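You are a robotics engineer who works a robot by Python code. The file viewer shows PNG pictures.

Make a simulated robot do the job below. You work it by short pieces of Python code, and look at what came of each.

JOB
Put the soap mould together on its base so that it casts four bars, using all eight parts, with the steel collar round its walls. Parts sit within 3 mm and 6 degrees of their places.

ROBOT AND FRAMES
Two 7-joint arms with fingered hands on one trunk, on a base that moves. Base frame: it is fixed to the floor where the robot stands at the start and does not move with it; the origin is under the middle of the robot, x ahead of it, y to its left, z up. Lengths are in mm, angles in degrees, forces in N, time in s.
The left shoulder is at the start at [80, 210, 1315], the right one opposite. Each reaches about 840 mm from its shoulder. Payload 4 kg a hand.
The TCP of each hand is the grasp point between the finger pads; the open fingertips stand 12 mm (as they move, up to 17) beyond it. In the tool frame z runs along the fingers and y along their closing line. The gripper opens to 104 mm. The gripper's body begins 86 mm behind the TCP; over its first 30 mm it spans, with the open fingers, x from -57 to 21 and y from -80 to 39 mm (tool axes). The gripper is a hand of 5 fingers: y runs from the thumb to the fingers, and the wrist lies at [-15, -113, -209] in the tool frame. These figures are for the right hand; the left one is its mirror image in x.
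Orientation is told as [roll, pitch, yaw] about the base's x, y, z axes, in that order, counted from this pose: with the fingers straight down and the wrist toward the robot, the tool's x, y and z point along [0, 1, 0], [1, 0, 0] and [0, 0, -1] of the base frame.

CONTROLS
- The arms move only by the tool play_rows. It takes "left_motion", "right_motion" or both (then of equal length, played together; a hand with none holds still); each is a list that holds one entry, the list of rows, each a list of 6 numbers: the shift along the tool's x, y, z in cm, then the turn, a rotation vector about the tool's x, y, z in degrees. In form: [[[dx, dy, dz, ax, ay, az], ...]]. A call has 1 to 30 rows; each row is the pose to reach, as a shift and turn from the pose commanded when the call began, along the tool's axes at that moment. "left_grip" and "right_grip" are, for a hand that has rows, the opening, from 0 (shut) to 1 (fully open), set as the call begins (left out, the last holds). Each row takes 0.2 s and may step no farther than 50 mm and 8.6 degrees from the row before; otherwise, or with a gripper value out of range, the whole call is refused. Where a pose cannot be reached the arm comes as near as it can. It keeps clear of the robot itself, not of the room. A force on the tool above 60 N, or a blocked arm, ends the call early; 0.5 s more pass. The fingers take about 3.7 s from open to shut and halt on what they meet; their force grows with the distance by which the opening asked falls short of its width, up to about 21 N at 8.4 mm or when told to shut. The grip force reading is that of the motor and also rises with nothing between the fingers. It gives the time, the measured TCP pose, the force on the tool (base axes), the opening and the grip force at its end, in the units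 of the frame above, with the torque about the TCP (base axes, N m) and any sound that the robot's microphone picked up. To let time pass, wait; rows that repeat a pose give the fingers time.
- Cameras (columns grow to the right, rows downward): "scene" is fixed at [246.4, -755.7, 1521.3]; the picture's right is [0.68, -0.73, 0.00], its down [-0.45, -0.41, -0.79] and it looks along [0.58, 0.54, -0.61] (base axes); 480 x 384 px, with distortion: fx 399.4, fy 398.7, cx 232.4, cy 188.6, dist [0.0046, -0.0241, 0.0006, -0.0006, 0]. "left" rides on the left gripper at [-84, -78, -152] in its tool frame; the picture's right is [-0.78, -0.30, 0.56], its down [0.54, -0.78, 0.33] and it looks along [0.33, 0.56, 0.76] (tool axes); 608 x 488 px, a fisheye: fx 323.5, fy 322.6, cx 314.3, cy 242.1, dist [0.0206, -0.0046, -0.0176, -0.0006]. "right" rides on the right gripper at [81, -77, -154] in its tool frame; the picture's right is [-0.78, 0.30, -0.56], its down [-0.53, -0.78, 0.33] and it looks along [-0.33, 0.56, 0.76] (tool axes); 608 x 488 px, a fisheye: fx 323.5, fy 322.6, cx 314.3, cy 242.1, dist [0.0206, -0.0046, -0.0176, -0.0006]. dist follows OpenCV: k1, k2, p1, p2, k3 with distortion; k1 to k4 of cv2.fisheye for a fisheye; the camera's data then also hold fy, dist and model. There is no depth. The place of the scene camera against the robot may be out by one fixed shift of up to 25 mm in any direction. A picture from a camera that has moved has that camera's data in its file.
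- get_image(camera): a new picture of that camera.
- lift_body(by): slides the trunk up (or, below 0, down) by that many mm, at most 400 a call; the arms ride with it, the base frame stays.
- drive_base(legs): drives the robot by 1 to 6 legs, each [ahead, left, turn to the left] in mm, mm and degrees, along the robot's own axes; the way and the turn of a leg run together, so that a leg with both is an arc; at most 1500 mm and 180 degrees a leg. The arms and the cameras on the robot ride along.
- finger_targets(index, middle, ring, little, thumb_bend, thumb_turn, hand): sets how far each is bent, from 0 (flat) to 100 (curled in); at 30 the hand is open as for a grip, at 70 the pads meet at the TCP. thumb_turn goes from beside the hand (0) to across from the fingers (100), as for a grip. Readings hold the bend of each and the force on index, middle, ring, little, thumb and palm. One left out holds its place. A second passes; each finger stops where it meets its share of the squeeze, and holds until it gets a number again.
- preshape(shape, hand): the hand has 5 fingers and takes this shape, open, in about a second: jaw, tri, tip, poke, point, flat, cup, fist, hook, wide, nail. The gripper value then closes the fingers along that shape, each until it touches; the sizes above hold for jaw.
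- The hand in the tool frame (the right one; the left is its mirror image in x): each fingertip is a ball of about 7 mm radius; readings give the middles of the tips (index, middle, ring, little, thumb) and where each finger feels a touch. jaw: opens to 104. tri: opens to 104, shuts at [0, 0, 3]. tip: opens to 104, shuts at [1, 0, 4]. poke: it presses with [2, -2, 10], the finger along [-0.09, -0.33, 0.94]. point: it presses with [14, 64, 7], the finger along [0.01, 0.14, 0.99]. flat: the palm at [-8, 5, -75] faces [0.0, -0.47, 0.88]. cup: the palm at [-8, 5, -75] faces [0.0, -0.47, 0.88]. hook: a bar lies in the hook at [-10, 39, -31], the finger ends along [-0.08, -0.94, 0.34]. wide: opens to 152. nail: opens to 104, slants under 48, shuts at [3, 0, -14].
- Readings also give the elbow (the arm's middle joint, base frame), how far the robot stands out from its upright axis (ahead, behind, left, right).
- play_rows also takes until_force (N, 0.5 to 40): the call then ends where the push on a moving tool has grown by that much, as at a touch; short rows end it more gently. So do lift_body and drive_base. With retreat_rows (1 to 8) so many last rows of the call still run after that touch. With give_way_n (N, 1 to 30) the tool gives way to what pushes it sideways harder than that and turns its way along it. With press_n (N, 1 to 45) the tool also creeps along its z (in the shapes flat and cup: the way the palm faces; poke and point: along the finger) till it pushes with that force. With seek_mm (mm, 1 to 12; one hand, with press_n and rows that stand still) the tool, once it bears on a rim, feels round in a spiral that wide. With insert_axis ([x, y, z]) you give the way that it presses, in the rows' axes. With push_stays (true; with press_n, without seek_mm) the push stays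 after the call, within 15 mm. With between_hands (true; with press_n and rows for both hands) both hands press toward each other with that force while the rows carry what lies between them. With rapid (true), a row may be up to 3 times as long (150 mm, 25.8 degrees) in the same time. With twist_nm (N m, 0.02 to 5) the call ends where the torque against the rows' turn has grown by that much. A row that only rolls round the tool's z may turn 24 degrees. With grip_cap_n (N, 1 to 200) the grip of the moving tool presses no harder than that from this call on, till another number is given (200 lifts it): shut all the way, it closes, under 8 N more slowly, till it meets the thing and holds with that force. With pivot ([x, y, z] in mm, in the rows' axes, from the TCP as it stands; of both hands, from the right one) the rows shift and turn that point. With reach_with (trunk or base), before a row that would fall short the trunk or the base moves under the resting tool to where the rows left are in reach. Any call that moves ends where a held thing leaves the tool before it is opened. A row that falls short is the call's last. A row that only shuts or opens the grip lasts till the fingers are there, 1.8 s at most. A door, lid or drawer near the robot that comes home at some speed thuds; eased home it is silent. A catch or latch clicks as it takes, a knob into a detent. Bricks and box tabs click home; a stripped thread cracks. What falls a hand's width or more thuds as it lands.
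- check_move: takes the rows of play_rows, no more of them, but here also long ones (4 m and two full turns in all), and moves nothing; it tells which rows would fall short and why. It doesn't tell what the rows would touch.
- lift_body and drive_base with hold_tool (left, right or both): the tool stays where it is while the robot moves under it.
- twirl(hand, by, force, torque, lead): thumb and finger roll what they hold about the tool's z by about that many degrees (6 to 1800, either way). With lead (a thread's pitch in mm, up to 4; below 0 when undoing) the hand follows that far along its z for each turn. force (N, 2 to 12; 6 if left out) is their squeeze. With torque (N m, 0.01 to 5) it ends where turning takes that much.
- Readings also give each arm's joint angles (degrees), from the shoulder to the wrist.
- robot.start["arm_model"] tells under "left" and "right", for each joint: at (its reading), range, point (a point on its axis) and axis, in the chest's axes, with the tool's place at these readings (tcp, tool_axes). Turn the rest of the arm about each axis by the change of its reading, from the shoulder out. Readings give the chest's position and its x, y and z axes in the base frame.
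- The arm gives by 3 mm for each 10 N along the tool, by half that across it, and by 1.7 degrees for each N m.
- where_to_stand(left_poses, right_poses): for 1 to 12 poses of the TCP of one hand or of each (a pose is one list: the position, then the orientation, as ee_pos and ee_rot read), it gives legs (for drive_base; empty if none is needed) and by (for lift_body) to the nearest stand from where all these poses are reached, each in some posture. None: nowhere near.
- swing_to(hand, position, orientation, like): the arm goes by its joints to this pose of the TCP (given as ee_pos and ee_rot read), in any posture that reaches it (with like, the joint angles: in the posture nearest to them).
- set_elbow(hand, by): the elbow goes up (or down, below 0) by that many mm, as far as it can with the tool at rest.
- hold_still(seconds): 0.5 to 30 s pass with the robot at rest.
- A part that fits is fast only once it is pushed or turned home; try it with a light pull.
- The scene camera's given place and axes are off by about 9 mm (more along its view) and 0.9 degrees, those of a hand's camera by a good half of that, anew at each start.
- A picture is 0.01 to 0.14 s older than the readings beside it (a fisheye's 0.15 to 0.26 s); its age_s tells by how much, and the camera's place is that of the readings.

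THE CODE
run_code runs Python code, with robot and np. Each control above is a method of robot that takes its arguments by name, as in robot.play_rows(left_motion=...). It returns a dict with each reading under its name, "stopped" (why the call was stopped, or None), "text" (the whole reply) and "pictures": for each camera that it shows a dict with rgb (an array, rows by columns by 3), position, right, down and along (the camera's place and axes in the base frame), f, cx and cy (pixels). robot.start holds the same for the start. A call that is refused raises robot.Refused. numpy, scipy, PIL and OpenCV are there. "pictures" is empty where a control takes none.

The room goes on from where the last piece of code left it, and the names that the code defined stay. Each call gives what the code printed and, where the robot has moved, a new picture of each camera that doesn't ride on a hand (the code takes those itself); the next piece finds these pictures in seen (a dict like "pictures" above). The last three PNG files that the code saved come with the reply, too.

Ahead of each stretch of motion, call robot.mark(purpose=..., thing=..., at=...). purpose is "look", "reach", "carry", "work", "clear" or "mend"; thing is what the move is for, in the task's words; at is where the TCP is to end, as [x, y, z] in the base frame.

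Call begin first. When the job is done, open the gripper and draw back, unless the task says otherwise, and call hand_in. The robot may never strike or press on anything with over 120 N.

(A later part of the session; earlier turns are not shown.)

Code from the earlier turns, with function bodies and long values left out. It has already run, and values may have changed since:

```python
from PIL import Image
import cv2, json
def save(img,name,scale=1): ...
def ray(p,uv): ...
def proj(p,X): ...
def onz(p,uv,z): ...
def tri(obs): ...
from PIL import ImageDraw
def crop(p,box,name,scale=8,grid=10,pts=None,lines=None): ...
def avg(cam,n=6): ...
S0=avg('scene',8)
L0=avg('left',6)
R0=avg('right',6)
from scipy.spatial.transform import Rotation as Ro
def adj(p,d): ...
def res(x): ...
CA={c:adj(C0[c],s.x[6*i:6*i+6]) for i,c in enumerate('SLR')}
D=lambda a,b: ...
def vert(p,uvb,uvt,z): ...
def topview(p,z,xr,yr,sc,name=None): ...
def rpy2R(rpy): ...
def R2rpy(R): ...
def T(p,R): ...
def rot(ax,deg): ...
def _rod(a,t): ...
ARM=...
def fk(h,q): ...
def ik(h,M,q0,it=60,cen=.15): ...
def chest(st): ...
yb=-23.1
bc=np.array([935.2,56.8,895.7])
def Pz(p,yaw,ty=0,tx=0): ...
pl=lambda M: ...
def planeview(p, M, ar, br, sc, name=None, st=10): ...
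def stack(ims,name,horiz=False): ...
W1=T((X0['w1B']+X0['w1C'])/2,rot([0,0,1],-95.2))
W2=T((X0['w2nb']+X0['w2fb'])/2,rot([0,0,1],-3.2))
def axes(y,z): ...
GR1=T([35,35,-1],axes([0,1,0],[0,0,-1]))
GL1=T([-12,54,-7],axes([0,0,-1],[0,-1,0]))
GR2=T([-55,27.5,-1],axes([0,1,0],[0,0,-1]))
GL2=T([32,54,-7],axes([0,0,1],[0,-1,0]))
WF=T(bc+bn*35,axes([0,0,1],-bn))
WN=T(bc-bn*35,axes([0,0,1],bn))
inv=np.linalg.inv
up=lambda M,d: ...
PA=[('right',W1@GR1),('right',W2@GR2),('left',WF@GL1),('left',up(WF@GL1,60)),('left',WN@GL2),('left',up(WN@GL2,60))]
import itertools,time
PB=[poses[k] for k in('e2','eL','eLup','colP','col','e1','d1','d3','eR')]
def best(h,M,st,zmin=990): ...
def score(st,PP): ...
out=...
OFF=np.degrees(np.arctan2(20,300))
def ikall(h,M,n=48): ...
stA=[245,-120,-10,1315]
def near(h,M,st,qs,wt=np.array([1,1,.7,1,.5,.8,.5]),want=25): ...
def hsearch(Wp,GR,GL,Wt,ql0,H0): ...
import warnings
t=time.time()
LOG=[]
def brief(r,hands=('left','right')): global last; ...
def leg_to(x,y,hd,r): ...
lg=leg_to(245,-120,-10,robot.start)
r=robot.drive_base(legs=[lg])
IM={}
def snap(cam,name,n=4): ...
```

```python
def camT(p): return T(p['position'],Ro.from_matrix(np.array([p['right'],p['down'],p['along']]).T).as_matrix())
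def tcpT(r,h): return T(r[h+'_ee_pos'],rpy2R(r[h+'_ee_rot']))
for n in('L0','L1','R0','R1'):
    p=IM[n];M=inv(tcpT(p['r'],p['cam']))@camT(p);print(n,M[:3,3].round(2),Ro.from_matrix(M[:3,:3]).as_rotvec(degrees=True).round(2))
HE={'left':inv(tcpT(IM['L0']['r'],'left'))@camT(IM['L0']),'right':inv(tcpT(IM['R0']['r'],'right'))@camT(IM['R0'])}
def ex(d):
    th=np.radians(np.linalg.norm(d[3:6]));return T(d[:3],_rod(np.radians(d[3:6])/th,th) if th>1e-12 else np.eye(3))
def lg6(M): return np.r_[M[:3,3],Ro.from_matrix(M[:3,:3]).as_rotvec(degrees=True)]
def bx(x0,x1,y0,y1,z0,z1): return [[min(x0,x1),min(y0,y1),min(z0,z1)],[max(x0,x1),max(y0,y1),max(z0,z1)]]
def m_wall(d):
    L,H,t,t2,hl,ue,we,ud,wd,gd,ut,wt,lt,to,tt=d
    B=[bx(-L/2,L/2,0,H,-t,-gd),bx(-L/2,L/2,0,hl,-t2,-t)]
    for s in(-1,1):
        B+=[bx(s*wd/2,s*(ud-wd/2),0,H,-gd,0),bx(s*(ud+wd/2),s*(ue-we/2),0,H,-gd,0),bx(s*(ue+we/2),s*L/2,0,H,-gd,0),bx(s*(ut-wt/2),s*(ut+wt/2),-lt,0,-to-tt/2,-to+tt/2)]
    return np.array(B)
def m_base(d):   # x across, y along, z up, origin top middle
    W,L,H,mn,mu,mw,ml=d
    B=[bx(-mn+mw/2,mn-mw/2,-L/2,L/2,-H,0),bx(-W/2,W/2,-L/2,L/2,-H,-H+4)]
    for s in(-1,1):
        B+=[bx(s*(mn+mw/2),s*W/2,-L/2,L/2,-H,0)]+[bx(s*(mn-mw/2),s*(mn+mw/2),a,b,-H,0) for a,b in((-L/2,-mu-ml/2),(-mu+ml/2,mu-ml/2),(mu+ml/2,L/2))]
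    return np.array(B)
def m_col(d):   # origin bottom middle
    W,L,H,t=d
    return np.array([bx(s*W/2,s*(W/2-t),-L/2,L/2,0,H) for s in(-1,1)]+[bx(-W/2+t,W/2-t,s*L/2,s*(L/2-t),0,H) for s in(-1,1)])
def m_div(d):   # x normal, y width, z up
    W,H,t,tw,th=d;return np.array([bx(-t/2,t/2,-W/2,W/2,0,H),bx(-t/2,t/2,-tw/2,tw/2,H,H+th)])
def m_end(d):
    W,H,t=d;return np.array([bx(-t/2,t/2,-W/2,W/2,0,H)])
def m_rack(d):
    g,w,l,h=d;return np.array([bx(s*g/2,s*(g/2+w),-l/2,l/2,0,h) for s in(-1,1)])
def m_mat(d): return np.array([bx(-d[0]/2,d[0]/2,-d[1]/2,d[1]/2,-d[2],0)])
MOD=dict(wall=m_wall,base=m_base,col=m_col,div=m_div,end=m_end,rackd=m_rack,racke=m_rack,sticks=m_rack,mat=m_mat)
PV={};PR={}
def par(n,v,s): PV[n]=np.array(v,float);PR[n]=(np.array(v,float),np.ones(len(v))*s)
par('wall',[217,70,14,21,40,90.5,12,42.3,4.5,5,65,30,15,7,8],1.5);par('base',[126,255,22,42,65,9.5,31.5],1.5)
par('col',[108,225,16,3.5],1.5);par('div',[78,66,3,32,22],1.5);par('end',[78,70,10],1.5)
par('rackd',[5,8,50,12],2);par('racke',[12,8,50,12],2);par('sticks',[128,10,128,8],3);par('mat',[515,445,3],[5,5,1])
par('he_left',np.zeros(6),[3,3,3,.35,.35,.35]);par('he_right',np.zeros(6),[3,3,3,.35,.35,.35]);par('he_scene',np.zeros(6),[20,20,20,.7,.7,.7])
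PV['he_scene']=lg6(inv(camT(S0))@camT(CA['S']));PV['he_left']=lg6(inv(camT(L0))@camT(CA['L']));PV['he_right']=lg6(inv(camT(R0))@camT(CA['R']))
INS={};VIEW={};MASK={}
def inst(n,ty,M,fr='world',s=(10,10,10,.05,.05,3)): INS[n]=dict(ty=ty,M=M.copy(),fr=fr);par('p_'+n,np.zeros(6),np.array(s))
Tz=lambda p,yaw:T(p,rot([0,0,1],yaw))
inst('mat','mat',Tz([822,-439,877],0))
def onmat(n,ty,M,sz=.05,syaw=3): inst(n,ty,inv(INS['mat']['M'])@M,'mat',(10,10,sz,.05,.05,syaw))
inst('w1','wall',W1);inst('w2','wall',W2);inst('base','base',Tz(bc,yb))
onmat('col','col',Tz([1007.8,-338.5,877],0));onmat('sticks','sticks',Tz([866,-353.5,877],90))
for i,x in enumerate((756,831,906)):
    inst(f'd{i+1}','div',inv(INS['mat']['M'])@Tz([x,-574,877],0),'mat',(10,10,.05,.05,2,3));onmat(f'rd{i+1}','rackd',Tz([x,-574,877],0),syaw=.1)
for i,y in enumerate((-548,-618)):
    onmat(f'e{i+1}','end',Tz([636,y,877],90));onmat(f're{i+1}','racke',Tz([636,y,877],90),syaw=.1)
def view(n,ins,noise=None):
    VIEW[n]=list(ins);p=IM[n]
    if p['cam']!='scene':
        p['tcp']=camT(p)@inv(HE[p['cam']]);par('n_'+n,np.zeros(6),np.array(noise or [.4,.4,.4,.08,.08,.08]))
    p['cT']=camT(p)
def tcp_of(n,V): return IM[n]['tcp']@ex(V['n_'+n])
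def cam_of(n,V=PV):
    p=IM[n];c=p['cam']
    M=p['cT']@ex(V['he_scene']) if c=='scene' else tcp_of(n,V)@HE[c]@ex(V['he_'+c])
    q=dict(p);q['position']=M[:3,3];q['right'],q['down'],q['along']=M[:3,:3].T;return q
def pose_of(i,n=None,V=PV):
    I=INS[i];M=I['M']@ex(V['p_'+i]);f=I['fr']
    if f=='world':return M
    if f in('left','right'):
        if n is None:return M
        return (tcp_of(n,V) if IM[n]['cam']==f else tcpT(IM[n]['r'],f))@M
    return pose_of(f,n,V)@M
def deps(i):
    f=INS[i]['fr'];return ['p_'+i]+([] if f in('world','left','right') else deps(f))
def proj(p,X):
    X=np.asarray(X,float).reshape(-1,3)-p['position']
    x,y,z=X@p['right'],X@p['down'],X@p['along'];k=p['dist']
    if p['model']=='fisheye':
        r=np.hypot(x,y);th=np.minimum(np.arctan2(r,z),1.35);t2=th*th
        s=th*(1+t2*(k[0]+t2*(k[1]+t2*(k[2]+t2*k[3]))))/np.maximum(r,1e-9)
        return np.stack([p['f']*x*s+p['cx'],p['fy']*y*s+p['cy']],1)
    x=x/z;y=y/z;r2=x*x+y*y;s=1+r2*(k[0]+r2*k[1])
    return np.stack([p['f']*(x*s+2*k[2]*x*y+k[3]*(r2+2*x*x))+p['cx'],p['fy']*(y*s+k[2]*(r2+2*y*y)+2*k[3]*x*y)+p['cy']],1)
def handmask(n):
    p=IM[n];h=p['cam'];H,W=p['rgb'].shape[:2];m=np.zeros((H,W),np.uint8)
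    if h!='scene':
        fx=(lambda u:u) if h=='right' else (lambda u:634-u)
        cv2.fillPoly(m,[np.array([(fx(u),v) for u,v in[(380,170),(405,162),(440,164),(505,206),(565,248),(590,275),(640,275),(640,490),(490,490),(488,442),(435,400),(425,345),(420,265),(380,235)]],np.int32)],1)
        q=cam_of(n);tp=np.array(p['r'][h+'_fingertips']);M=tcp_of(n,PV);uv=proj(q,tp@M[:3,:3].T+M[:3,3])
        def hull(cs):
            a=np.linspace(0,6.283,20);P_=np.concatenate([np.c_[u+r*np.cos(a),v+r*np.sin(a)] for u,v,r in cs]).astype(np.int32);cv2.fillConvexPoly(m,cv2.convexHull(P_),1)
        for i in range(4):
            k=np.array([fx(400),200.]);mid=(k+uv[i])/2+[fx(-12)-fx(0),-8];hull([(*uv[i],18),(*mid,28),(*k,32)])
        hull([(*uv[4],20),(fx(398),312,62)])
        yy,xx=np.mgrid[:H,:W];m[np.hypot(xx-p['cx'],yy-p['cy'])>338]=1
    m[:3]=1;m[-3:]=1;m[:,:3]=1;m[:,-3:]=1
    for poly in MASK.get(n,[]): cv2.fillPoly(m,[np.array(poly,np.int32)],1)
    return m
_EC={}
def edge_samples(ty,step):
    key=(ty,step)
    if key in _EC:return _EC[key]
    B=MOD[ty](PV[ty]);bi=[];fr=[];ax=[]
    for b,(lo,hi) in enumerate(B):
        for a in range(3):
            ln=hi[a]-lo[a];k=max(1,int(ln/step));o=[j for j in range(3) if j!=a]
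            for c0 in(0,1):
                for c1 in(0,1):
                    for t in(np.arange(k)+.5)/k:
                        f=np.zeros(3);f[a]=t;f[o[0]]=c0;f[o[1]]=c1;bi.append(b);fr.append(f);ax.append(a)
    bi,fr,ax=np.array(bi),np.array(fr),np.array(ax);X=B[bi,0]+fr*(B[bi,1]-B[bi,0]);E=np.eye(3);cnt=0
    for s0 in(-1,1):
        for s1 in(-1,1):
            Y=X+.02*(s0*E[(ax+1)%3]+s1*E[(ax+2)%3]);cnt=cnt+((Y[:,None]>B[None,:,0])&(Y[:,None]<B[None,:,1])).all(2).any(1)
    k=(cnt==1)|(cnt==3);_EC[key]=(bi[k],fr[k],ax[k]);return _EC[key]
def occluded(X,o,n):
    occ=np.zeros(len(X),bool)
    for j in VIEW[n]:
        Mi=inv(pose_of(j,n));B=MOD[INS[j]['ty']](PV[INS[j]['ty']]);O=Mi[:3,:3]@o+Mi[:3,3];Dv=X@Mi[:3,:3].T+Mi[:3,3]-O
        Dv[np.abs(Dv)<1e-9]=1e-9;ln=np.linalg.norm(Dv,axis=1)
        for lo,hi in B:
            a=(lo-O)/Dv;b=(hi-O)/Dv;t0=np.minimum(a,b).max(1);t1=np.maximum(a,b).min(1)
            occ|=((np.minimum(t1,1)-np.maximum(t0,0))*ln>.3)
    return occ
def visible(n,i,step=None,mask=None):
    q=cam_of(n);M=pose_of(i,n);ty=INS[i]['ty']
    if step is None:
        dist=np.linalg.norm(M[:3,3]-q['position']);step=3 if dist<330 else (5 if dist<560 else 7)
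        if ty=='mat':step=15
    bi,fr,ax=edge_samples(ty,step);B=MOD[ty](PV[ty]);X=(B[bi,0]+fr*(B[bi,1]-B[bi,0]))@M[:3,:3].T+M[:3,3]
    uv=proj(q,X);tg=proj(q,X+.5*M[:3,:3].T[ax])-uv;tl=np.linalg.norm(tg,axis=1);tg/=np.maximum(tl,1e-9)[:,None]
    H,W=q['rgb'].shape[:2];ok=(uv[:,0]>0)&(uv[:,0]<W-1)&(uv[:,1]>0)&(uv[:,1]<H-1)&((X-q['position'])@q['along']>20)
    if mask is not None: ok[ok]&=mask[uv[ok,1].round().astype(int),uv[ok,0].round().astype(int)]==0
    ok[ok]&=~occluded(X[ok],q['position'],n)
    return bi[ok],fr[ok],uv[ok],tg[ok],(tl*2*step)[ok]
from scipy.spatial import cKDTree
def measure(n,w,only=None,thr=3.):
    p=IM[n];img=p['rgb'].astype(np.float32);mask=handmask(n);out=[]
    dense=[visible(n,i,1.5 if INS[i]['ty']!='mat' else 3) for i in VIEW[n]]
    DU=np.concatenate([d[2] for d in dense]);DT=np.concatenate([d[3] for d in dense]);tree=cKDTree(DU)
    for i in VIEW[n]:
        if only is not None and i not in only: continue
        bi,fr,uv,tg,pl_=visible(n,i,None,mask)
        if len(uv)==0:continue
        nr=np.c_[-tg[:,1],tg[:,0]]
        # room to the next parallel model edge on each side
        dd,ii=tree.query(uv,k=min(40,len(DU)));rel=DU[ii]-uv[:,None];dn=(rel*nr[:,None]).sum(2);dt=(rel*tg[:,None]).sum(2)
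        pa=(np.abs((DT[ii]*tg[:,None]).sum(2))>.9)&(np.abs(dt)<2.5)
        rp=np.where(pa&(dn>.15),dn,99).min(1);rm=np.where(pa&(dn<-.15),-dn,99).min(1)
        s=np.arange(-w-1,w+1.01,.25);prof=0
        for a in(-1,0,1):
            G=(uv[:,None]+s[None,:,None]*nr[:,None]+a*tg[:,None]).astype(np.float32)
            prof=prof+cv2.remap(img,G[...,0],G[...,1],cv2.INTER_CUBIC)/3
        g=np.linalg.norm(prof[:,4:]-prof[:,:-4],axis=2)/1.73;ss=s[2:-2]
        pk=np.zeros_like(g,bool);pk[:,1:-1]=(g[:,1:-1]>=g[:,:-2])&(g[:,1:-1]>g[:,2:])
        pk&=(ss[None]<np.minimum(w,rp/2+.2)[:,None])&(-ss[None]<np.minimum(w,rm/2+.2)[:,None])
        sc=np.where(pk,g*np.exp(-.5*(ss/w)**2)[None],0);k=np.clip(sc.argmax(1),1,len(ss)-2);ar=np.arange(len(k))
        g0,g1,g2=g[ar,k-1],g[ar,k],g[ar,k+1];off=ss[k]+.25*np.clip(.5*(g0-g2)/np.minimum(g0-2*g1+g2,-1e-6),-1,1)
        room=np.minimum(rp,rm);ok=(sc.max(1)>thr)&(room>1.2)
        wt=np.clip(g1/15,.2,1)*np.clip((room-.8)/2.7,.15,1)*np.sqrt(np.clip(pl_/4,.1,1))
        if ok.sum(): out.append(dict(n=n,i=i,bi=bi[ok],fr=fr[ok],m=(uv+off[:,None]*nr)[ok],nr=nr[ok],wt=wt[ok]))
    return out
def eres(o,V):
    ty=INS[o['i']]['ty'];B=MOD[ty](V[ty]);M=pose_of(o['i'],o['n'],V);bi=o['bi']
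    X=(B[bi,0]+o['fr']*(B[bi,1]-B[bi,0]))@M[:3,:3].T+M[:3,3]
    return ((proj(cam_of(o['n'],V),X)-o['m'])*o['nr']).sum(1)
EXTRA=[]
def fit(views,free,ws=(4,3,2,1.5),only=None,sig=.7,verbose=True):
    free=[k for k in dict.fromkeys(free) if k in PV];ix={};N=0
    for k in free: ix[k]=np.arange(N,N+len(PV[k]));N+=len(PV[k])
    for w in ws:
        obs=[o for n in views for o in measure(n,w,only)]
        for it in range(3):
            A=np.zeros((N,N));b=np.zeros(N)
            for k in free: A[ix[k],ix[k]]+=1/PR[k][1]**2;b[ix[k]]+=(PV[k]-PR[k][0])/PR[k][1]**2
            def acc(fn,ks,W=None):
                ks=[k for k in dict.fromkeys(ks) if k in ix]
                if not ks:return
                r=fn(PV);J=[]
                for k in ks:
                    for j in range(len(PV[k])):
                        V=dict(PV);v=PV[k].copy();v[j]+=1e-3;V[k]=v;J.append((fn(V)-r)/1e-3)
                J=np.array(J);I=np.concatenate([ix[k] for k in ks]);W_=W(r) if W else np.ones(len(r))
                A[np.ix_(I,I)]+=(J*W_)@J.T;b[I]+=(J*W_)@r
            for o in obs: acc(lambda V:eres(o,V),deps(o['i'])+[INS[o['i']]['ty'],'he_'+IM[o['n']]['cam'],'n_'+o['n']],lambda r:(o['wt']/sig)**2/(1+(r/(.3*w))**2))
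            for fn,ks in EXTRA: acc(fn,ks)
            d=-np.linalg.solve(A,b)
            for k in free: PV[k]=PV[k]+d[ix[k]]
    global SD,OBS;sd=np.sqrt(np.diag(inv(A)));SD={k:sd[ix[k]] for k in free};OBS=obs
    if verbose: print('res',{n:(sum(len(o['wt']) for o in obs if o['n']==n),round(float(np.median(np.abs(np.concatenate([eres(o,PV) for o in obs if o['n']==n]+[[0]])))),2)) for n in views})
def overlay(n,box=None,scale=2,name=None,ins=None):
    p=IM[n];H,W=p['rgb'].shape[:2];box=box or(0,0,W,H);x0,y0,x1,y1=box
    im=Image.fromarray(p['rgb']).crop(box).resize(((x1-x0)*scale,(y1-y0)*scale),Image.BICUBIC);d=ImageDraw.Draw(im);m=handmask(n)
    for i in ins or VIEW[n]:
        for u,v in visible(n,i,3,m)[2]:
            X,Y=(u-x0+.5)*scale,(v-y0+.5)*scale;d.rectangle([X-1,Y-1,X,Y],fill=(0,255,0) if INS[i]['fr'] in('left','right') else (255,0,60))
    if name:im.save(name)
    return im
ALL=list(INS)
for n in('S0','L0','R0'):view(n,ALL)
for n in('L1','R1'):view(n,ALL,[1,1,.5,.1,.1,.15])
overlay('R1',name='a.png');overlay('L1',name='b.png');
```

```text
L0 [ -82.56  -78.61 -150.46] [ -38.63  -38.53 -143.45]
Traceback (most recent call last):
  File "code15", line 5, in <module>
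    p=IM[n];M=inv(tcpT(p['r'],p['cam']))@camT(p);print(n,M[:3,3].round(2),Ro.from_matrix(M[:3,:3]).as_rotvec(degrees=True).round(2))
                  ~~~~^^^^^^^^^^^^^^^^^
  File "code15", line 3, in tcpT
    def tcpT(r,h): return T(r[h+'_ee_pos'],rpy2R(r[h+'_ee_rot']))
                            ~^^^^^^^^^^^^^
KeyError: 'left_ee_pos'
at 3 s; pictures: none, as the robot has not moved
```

```python
def snap(cam,name,n=4):
    rs=[robot.get_image(camera=cam) for i in range(n+1)][1:]
    p=dict(rs[-1]['pictures'][cam]);p['rgb']=np.clip(np.mean([q['pictures'][cam]['rgb'].astype(float) for q in rs],0)+.5,0,255).astype(np.uint8)
    p['cam']=cam;p['r']={k:v for k,v in last.items() if k!='pictures'}
    IM[name]=p;return p
for n in('L1','R1','S1'):IM[n]['r']=LOG[-1]
for n in('L0','L1','R0','R1'):
    p=IM[n];M=inv(tcpT(p['r'],p['cam']))@camT(p);print(n,M[:3,3].round(2),Ro.from_matrix(M[:3,:3]).as_rotvec(degrees=True).round(2))
def ex(d):
    th=np.radians(np.linalg.norm(d[3:6]));return T(d[:3],_rod(np.radians(d[3:6])/th,th) if th>1e-12 else np.eye(3))
def lg6(M): return np.r_[M[:3,3],Ro.from_matrix(M[:3,:3]).as_rotvec(degrees=True)]
HE={}
for h,ns,pp in(('left',('L0','L1'),[-84,-78,-152]),('right',('R0','R1'),[81,-77,-154])):
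    HE[h]=T(pp,Ro.from_matrix([(inv(tcpT(IM[n]['r'],h))@camT(IM[n]))[:3,:3] for n in ns]).mean().as_matrix())
def bx(x0,x1,y0,y1,z0,z1): return [[min(x0,x1),min(y0,y1),min(z0,z1)],[max(x0,x1),max(y0,y1),max(z0,z1)]]
def m_wall(d):
    L,H,t,t2,hl,ue,we,ud,wd,gd,ut,wt,lt,to,tt=d
    B=[bx(-L/2,L/2,0,H,-t,-gd),bx(-L/2,L/2,0,hl,-t2,-t)]
    for s in(-1,1):
        B+=[bx(s*wd/2,s*(ud-wd/2),0,H,-gd,0),bx(s*(ud+wd/2),s*(ue-we/2),0,H,-gd,0),bx(s*(ue+we/2),s*L/2,0,H,-gd,0),bx(s*(ut-wt/2),s*(ut+wt/2),-lt,0,-to-tt/2,-to+tt/2)]
    return np.array(B)
def m_base(d):   # x across, y along, z up, origin top middle
    W,L,H,mn,mu,mw,ml=d
    B=[bx(-mn+mw/2,mn-mw/2,-L/2,L/2,-H,0),bx(-W/2+2,W/2-2,-L/2+2,L/2-2,-H,-H+4)]
    for s in(-1,1):
        B+=[bx(s*(mn+mw/2),s*W/2,-L/2,L/2,-H,0)]+[bx(s*(mn-mw/2),s*(mn+mw/2),a,b,-H,0) for a,b in((-L/2,-mu-ml/2),(-mu+ml/2,mu-ml/2),(mu+ml/2,L/2))]
    return np.array(B)
def m_col(d):   # origin bottom middle
    W,L,H,t=d
    return np.array([bx(s*W/2,s*(W/2-t),-L/2,L/2,0,H) for s in(-1,1)]+[bx(-W/2+t,W/2-t,s*L/2,s*(L/2-t),0,H) for s in(-1,1)])
def m_div(d):   # x normal, y width, z up
    W,H,t,tw,th=d;return np.array([bx(-t/2,t/2,-W/2,W/2,0,H),bx(-t/2,t/2,-tw/2,tw/2,H,H+th)])
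def m_end(d):
    W,H,t=d;return np.array([bx(-t/2,t/2,-W/2,W/2,0,H)])
def m_rack(d):
    g,w,l,h=d;return np.array([bx(s*g/2,s*(g/2+w),-l/2,l/2,0,h) for s in(-1,1)])
def m_mat(d): return np.array([bx(-d[0]/2,d[0]/2,-d[1]/2,d[1]/2,-d[2],0)])
MOD=dict(wall=m_wall,base=m_base,col=m_col,div=m_div,end=m_end,rackd=m_rack,racke=m_rack,sticks=m_rack,mat=m_mat)
PV={};PR={}
def par(n,v,s): PV[n]=np.array(v,float);PR[n]=(np.array(v,float),np.ones(len(v))*s)
par('wall',[217,70,14,21,40,90.5,12,42.3,4.5,5,65,30,15,7,8],1.5);par('base',[126,255,22,42,65,9.5,31.5],1.5)
par('col',[108,225,16,3.5],1.5);par('div',[78,66,3,32,22],1.5);par('end',[78,70,10],1.5)
par('rackd',[5,8,50,12],2);par('racke',[12,8,50,12],2);par('sticks',[128,10,128,8],3);par('mat',[515,445,3],[5,5,1])
par('he_left',np.zeros(6),[3,3,3,.35,.35,.35]);par('he_right',np.zeros(6),[3,3,3,.35,.35,.35]);par('he_scene',np.zeros(6),[20,20,20,.7,.7,.7])
PV['he_scene']=lg6(inv(camT(S0))@camT(CA['S']));PV['he_left']=lg6(inv(camT(L0))@camT(CA['L']));PV['he_right']=lg6(inv(camT(R0))@camT(CA['R']))
INS={};VIEW={};MASK={}
def inst(n,ty,M,fr='world',s=(10,10,10,.05,.05,3)): INS[n]=dict(ty=ty,M=M.copy(),fr=fr);par('p_'+n,np.zeros(6),np.array(s))
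Tz=lambda p,yaw:T(p,rot([0,0,1],yaw))
inst('mat','mat',Tz([822,-439,877],0))
def onmat(n,ty,M,sz=.05,syaw=3): inst(n,ty,inv(INS['mat']['M'])@M,'mat',(10,10,sz,.05,.05,syaw))
inst('w1','wall',W1);inst('w2','wall',W2);inst('base','base',Tz(bc,yb))
onmat('col','col',Tz([1007.8,-338.5,877],0));onmat('sticks','sticks',Tz([866,-353.5,877],90))
for i,x in enumerate((756,831,906)):
    inst(f'd{i+1}','div',inv(INS['mat']['M'])@Tz([x,-574,877],0),'mat',(10,10,.05,.05,2,3));onmat(f'rd{i+1}','rackd',Tz([x,-574,877],0),syaw=.1)
for i,y in enumerate((-548,-618)):
    onmat(f'e{i+1}','end',Tz([636,y,877],90));onmat(f're{i+1}','racke',Tz([636,y,877],90),syaw=.1)
def view(n,ins,noise=None):
    VIEW[n]=list(ins);p=IM[n]
    if p['cam']!='scene':
        p['tcp']=camT(p)@inv(HE[p['cam']]);par('n_'+n,np.zeros(6),np.array(noise or [.4,.4,.4,.08,.08,.08]))
    p['cT']=camT(p)
def tcp_of(n,V): return IM[n]['tcp']@ex(V['n_'+n])
def cam_of(n,V=PV):
    p=IM[n];c=p['cam']
    M=p['cT']@ex(V['he_scene']) if c=='scene' else tcp_of(n,V)@HE[c]@ex(V['he_'+c])
    q=dict(p);q['position']=M[:3,3];q['right'],q['down'],q['along']=M[:3,:3].T;return q
def pose_of(i,n=None,V=PV):
    I=INS[i];M=I['M']@ex(V['p_'+i]);f=I['fr']
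    if f=='world':return M
    if f in('left','right'):
        if n is None:return M
        return (tcp_of(n,V) if IM[n]['cam']==f else tcp_of(IM[n]['mate'][f],V))@M
    return pose_of(f,n,V)@M
def deps(i):
    f=INS[i]['fr'];return ['p_'+i]+([] if f in('world','left','right') else deps(f))
def proj(p,X):
    X=np.asarray(X,float).reshape(-1,3)-p['position']
    x,y,z=X@p['right'],X@p['down'],X@p['along'];k=p['dist']
    if p['model']=='fisheye':
        r=np.hypot(x,y);th=np.minimum(np.arctan2(r,z),1.35);t2=th*th
        s=th*(1+t2*(k[0]+t2*(k[1]+t2*(k[2]+t2*k[3]))))/np.maximum(r,1e-9)
        return np.stack([p['f']*x*s+p['cx'],p['fy']*y*s+p['cy']],1)
    x=x/z;y=y/z;r2=x*x+y*y;s=1+r2*(k[0]+r2*k[1])
    return np.stack([p['f']*(x*s+2*k[2]*x*y+k[3]*(r2+2*x*x))+p['cx'],p['fy']*(y*s+k[2]*(r2+2*y*y)+2*k[3]*x*y)+p['cy']],1)
def handmask(n):
    p=IM[n];h=p['cam'];H,W=p['rgb'].shape[:2];m=np.zeros((H,W),np.uint8)
    if h!='scene':
        fx=(lambda u:u) if h=='right' else (lambda u:634-u)
        cv2.fillPoly(m,[np.array([(fx(u),v) for u,v in[(380,170),(405,162),(440,164),(505,206),(565,248),(590,275),(640,275),(640,490),(490,490),(480,446),(432,402),(420,345),(420,265),(380,235)]],np.int32)],1)
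        q=cam_of(n);tp=np.array(p['r'][h+'_fingertips']);M=tcp_of(n,PV);uv=proj(q,tp@M[:3,:3].T+M[:3,3])
        def hull(cs):
            a=np.linspace(0,6.283,20);P_=np.concatenate([np.c_[u+r*np.cos(a),v+r*np.sin(a)] for u,v,r in cs]).astype(np.int32);cv2.fillConvexPoly(m,cv2.convexHull(P_),1)
        for i in range(4):
            k=np.array([fx(400),200.]);mid=(k+uv[i])/2+[fx(-12)-fx(0),-8];hull([(*uv[i],18),(*mid,28),(*k,32)])
        hull([(*uv[4],20),(fx(398),312,62)])
        yy,xx=np.mgrid[:H,:W];m[np.hypot(xx-p['cx'],yy-p['cy'])>338]=1
    m[:3]=1;m[-3:]=1;m[:,:3]=1;m[:,-3:]=1
    for poly in MASK.get(n,[]): cv2.fillPoly(m,[np.array(poly,np.int32)],1)
    return m
_EC={}
def edge_samples(ty,step):
    key=(ty,step)
    if key in _EC:return _EC[key]
    B=MOD[ty](PV[ty]);bi=[];fr=[];ax=[]
    for b,(lo,hi) in enumerate(B):
        for a in range(3):
            ln=hi[a]-lo[a];k=max(1,int(ln/step));o=[j for j in range(3) if j!=a]
            for c0 in(0,1):
                for c1 in(0,1):
                    for t in(np.arange(k)+.5)/k:
                        f=np.zeros(3);f[a]=t;f[o[0]]=c0;f[o[1]]=c1;bi.append(b);fr.append(f);ax.append(a)
    bi,fr,ax=np.array(bi),np.array(fr),np.array(ax);X=B[bi,0]+fr*(B[bi,1]-B[bi,0]);E=np.eye(3);cnt=0
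    for s0 in(-1,1):
        for s1 in(-1,1):
            Y=X+.02*(s0*E[(ax+1)%3]+s1*E[(ax+2)%3]);cnt=cnt+((Y[:,None]>B[None,:,0])&(Y[:,None]<B[None,:,1])).all(2).any(1)
    k=(cnt==1)|(cnt==3);_EC[key]=(bi[k],fr[k],ax[k]);return _EC[key]
def occluded(X,o,n):
    occ=np.zeros(len(X),bool)
    for j in VIEW[n]:
        Mi=inv(pose_of(j,n));B=MOD[INS[j]['ty']](PV[INS[j]['ty']]);O=Mi[:3,:3]@o+Mi[:3,3];Dv=X@Mi[:3,:3].T+Mi[:3,3]-O
        Dv[np.abs(Dv)<1e-9]=1e-9;ln=np.linalg.norm(Dv,axis=1)
        for lo,hi in B:
            a=(lo-O)/Dv;b=(hi-O)/Dv;t0=np.minimum(a,b).max(1);t1=np.maximum(a,b).min(1)
            occ|=((np.minimum(t1,1)-np.maximum(t0,0))*ln>.3)
    return occ
def visible(n,i,step=None,mask=None):
    q=cam_of(n);M=pose_of(i,n);ty=INS[i]['ty']
    if step is None:
        dist=np.linalg.norm(M[:3,3]-q['position']);step=3 if dist<330 else (5 if dist<560 else 7)
        if ty=='mat':step=15
    bi,fr,ax=edge_samples(ty,step);B=MOD[ty](PV[ty]);X=(B[bi,0]+fr*(B[bi,1]-B[bi,0]))@M[:3,:3].T+M[:3,3]
    uv=proj(q,X);tg=proj(q,X+.5*M[:3,:3].T[ax])-uv;tl=np.linalg.norm(tg,axis=1);tg/=np.maximum(tl,1e-9)[:,None]
    H,W=q['rgb'].shape[:2];ok=(uv[:,0]>0)&(uv[:,0]<W-1)&(uv[:,1]>0)&(uv[:,1]<H-1)&((X-q['position'])@q['along']>20)
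    if mask is not None: ok[ok]=mask[uv[ok,1].round().astype(int),uv[ok,0].round().astype(int)]==0
    if ok.any(): ok[ok]=~occluded(X[ok],q['position'],n)
    return bi[ok],fr[ok],uv[ok],tg[ok],(tl*2*step)[ok]
from scipy.spatial import cKDTree
def measure(n,w,only=None,thr=3.):
    p=IM[n];img=p['rgb'].astype(np.float32);mask=handmask(n);out=[]
    dense=[visible(n,i,1.5 if INS[i]['ty']!='mat' else 3) for i in VIEW[n]]
    DU=np.concatenate([d[2] for d in dense]);DT=np.concatenate([d[3] for d in dense]);tree=cKDTree(DU)
    for i in VIEW[n]:
        if only is not None and i not in only: continue
        bi,fr,uv,tg,pl_=visible(n,i,None,mask)
        if len(uv)==0:continue
        nr=np.c_[-tg[:,1],tg[:,0]]
        dd,ii=tree.query(uv,k=min(40,len(DU)));rel=DU[ii]-uv[:,None];dn=(rel*nr[:,None]).sum(2);dt=(rel*tg[:,None]).sum(2)
        pa=(np.abs((DT[ii]*tg[:,None]).sum(2))>.9)&(np.abs(dt)<2.5)
        rp=np.where(pa&(dn>.15),dn,99).min(1);rm=np.where(pa&(dn<-.15),-dn,99).min(1)
        s=np.arange(-w-1,w+1.01,.25);prof=0
        for a in(-1,0,1):
            G=(uv[:,None]+s[None,:,None]*nr[:,None]+a*tg[:,None]).astype(np.float32)
            prof=prof+cv2.remap(img,G[...,0],G[...,1],cv2.INTER_CUBIC)/3
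        g=np.linalg.norm(prof[:,4:]-prof[:,:-4],axis=2)/1.73;ss=s[2:-2]
        pk=np.zeros_like(g,bool);pk[:,1:-1]=(g[:,1:-1]>=g[:,:-2])&(g[:,1:-1]>g[:,2:])
        pk&=(ss[None]<np.minimum(w,rp/2+.2)[:,None])&(-ss[None]<np.minimum(w,rm/2+.2)[:,None])
        sc=np.where(pk,g*np.exp(-.5*(ss/w)**2)[None],0);k=np.clip(sc.argmax(1),1,len(ss)-2);ar=np.arange(len(k))
        g0,g1,g2=g[ar,k-1],g[ar,k],g[ar,k+1];off=ss[k]+.25*np.clip(.5*(g0-g2)/np.minimum(g0-2*g1+g2,-1e-6),-1,1)
        room=np.minimum(rp,rm);ok=(sc.max(1)>thr)&(room>1.2)
        wt=np.clip(g1/15,.2,1)*np.clip((room-.8)/2.7,.15,1)*np.sqrt(np.clip(pl_/4,.1,1))
        if ok.sum(): out.append(dict(n=n,i=i,bi=bi[ok],fr=fr[ok],m=(uv+off[:,None]*nr)[ok],nr=nr[ok],wt=wt[ok]))
    return out
def eres(o,V):
    ty=INS[o['i']]['ty'];B=MOD[ty](V[ty]);M=pose_of(o['i'],o['n'],V);bi=o['bi']
    X=(B[bi,0]+o['fr']*(B[bi,1]-B[bi,0]))@M[:3,:3].T+M[:3,3]
    return ((proj(cam_of(o['n'],V),X)-o['m'])*o['nr']).sum(1)
EXTRA=[]
def fit(views,free,ws=(4,3,2,1.5),only=None,sig=.7,verbose=True):
    global SD,OBS
    free=[k for k in dict.fromkeys(free) if k in PV];ix={};N=0
    for k in free: ix[k]=np.arange(N,N+len(PV[k]));N+=len(PV[k])
    for w in ws:
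        obs=[o for n in views for o in measure(n,w,only)]
        for it in range(3):
            A=np.zeros((N,N));b=np.zeros(N)
            for k in free: A[ix[k],ix[k]]+=1/PR[k][1]**2;b[ix[k]]+=(PV[k]-PR[k][0])/PR[k][1]**2
            def acc(fn,ks,W=None):
                ks=[k for k in dict.fromkeys(ks) if k in ix]
                if not ks:return
                r=fn(PV);J=[]
                for k in ks:
                    for j in range(len(PV[k])):
                        V=dict(PV);v=PV[k].copy();v[j]+=1e-3;V[k]=v;J.append((fn(V)-r)/1e-3)
                J=np.array(J);I=np.concatenate([ix[k] for k in ks]);W_=W(r) if W else np.ones(len(r))
                A[np.ix_(I,I)]+=(J*W_)@J.T;b[I]+=(J*W_)@r
            for o in obs: acc(lambda V:eres(o,V),deps(o['i'])+[INS[o['i']]['ty'],'he_'+IM[o['n']]['cam'],'n_'+o['n']]+['n_'+v for v in IM[o['n']].get('mate',{}).values()],lambda r:(o['wt']/sig)**2/(1+(r/(.3*w))**2))
            for fn,ks in EXTRA: acc(fn,ks)
            d=-np.linalg.solve(A,b)
            for k in free: PV[k]=PV[k]+d[ix[k]]
    sd=np.sqrt(np.diag(inv(A)));SD={k:sd[ix[k]] for k in free};OBS=obs
    if verbose: print('res',{n:(sum(len(o['wt']) for o in obs if o['n']==n),round(float(np.median(np.abs(np.concatenate([eres(o,PV) for o in obs if o['n']==n]+[[0]])))),2)) for n in views})
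def overlay(n,box=None,scale=2,name=None,ins=None):
    p=IM[n];H,W=p['rgb'].shape[:2];box=box or(0,0,W,H);x0,y0,x1,y1=box
    im=Image.fromarray(p['rgb']).crop(box).resize(((x1-x0)*scale,(y1-y0)*scale),Image.BICUBIC);d=ImageDraw.Draw(im);m=handmask(n)
    for i in ins or VIEW[n]:
        for u,v in visible(n,i,3,m)[2]:
            X,Y=(u-x0+.5)*scale,(v-y0+.5)*scale;d.rectangle([X-1,Y-1,X,Y],fill=(0,255,0) if INS[i]['fr'] in('left','right') else (255,0,60))
    if name:im.save(name)
    return im
ALL=list(INS)
for n in('S0','L0','R0'):view(n,ALL)
for n in('L1','R1'):view(n,ALL,[1,1,.5,.1,.1,.15])
overlay('R1',name='a.png');overlay('L1',name='b.png');
```

```text
L0 [ -82.56  -78.61 -150.46] [ -38.63  -38.53 -143.45]
L1 [ -83.1   -77.99 -152.65] [ -38.55  -38.27 -143.66]
R0 [  81.73  -77.74 -154.17] [-38.46  38.61 143.63]
R1 [  81.46  -76.62 -152.82] [-38.66  38.31 143.63]
at 3 s; pictures: a.png, b.png
```

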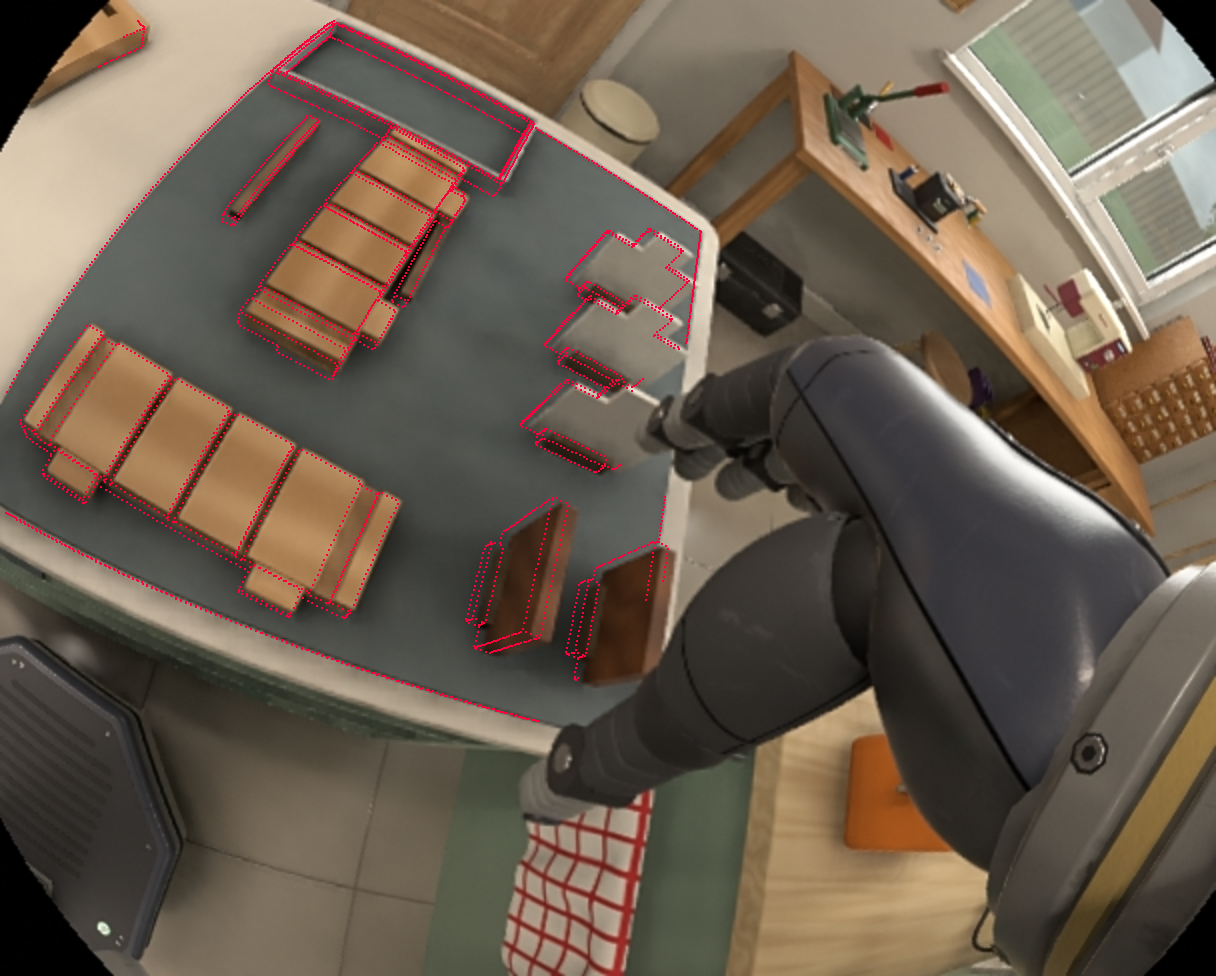

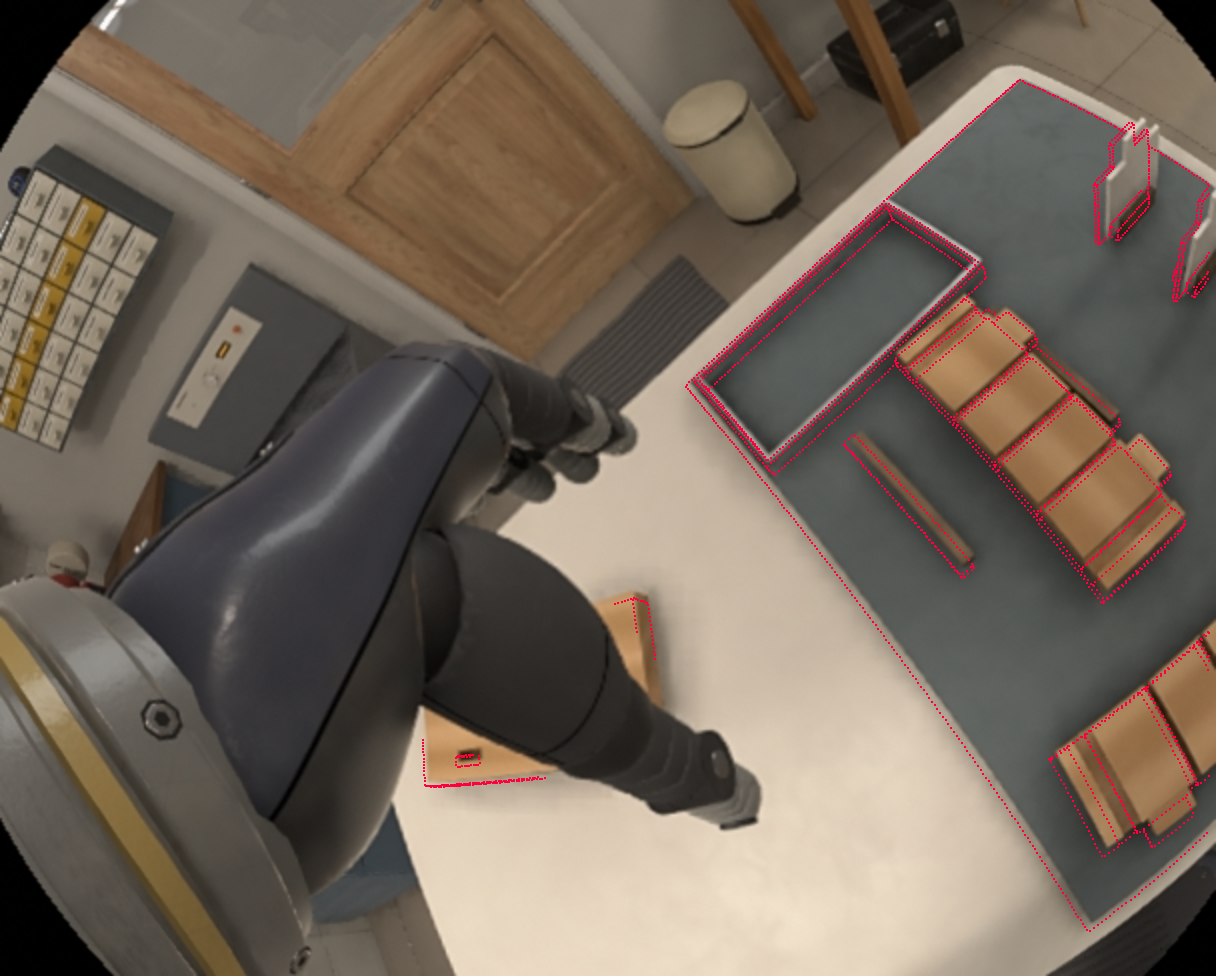

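```python
PV['p_mat'][:3]=[-4,-2.5,4]
PV['wall'][3]=19;PR['wall'][0][3]=19
PV['col'][2]=13;PR['col'][0][2]=13
PV['sticks'][3]=6;PV['rackd'][1]=6;PV['racke'][1]=6
V0=['S0','L0','R0','L1','R1']
t=time.time()
fit(V0,[k for k in PV if k[:2] in('p_','he','n_')]+['mat'],ws=(5,4,3))
fit(V0,list(PV),ws=(3,2.5,2,1.5,1.5));print(time.time()-t)
def show(ks=None):
    for k in ks or SD:
        if k.startswith('p_'):
            M=pose_of(k[2:]);print(k,M[:3,3].round(1),Ro.from_matrix(M[:3,:3]).as_euler('xyz',degrees=True).round(2),'sd',SD[k].round(2) if k in SD else '')
        else: print(k,PV[k].round(2),'sd',SD[k].round(2) if k in SD and k[:2]=='he' else '')
show()
overlay('R1',(0,0,370,380),3,name='a.png');overlay('L1',(330,20,608,470),3,name='b.png');overlay('S0',(140,110,470,384),4,name='c.png');
```

```text
res {'S0': (1128, 0.24), 'L0': (743, 0.17), 'R0': (638, 0.21), 'L1': (811, 0.3), 'R1': (1174, 0.29)}
res {'S0': (1168, 0.12), 'L0': (774, 0.11), 'R0': (639, 0.14), 'L1': (861, 0.11), 'R1': (1231, 0.14)}
10.270602941513062
wall [217.21  69.16  15.05  19.75  40.27  90.74  12.61  42.42   4.51   4.74  65.11  29.53  14.52   7.36   8.23] sd 
base [127.81 255.9   20.62  42.22  64.9    9.37  31.42] sd 
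col [109.77 226.42  13.97   3.96] sd 
div [78.2  69.09  3.52 31.4  21.91] sd 
end [77.08 70.13 11.19] sd 
rackd [ 4.11  6.53 49.24 15.98] sd 
racke [12.59  6.62 49.8  13.13] sd 
sticks [127.81  10.05 123.74   6.53] sd 
mat [524.45 441.56   3.  ] sd 
he_left [-4.81  2.07  0.88 -0.29 -0.06  0.02] sd [2.06 2.03 1.98 0.12 0.12 0.13]
he_right [5.6  6.79 2.12 0.03 0.15 0.31] sd [1.91 1.9  1.95 0.12 0.1  0.13]
he_scene [-9.94 -7.29 16.95 -0.2  -0.04  0.31] sd [2.39 2.49 2.43 0.1  0.14 0.11]
p_mat [ 811.6 -439.8  877.6] [-0.04  0.01 -0.21] sd [2.18 2.22 2.12 0.05 0.05 0.15]
p_w1 [ 597.  -358.2  897.3] [  0.     0.   -95.13] sd [1.96 1.93 2.07 0.05 0.05 0.16]
p_w2 [ 832.7 -413.4  897.3] [ 0.   -0.01 -2.98] sd [2.11 2.2  2.1  0.05 0.05 0.17]
p_base [937.6  57.3 892.3] [  0.    -0.01 -22.97] sd [2.58 2.5  2.19 0.05 0.05 0.21]
p_col [1009.5 -340.1  877.6] [-0.03  0.    0.27] sd [0.7  0.43 0.05 0.05 0.05 0.18]
p_sticks [ 864.8 -356.9  877.6] [ 0.01  0.04 89.79] sd [0.37 0.89 0.05 0.05 0.05 0.22]
p_d1 [ 751.2 -578.7  877.7] [-0.05 -1.75  0.39] sd [1.06 0.69 0.05 0.05 0.93 1.21]
p_rd1 [ 749.5 -578.1  877.7] [-0.04  0.01 -0.21] sd [1.02 0.84 0.05 0.05 0.05 0.1 ]
p_d2 [ 824.7 -579.3  877.7] [-0.05 -1.65  0.99] sd [1.21 0.64 0.05 0.05 0.89 1.11]
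p_rd2 [ 823.4 -578.2  877.7] [-0.04  0.01 -0.21] sd [0.97 1.18 0.05 0.05 0.05 0.1 ]
p_d3 [ 898.4 -579.5  877.7] [-0.04 -1.71  0.11] sd [0.86 0.61 0.05 0.05 0.6  0.64]
p_rd3 [ 897.4 -578.2  877.7] [-0.04  0.01 -0.21] sd [1.   1.12 0.05 0.05 0.05 0.1 ]
p_e1 [ 631.4 -553.8  877.7] [ 0.    0.04 89.91] sd [0.5  0.78 0.05 0.05 0.05 0.31]
p_re1 [ 631.9 -553.5  877.7] [ 0.01  0.04 89.79] sd [0.59 1.1  0.05 0.05 0.05 0.1 ]
p_e2 [ 631.2 -622.9  877.8] [ 0.    0.04 89.92] sd [0.63 0.86 0.05 0.05 0.05 0.5 ]
p_re2 [ 631.6 -622.8  877.8] [ 0.01  0.04 89.79] sd [0.7  1.11 0.05 0.05 0.05 0.1 ]
n_L0 [-0.09  0.26 -0.19 -0.06 -0.03 -0.01] sd 
n_R0 [-0.23  0.08 -0.16 -0.09 -0.02  0.02] sd 
n_L1 [ 1.11 -1.62  0.26  0.11  0.04  0.03] sd 
n_R1 [ 0.48 -0.76  0.27  0.12  0.06 -0.05] sd
at 3 s; pictures: a.png, b.png, c.png
```

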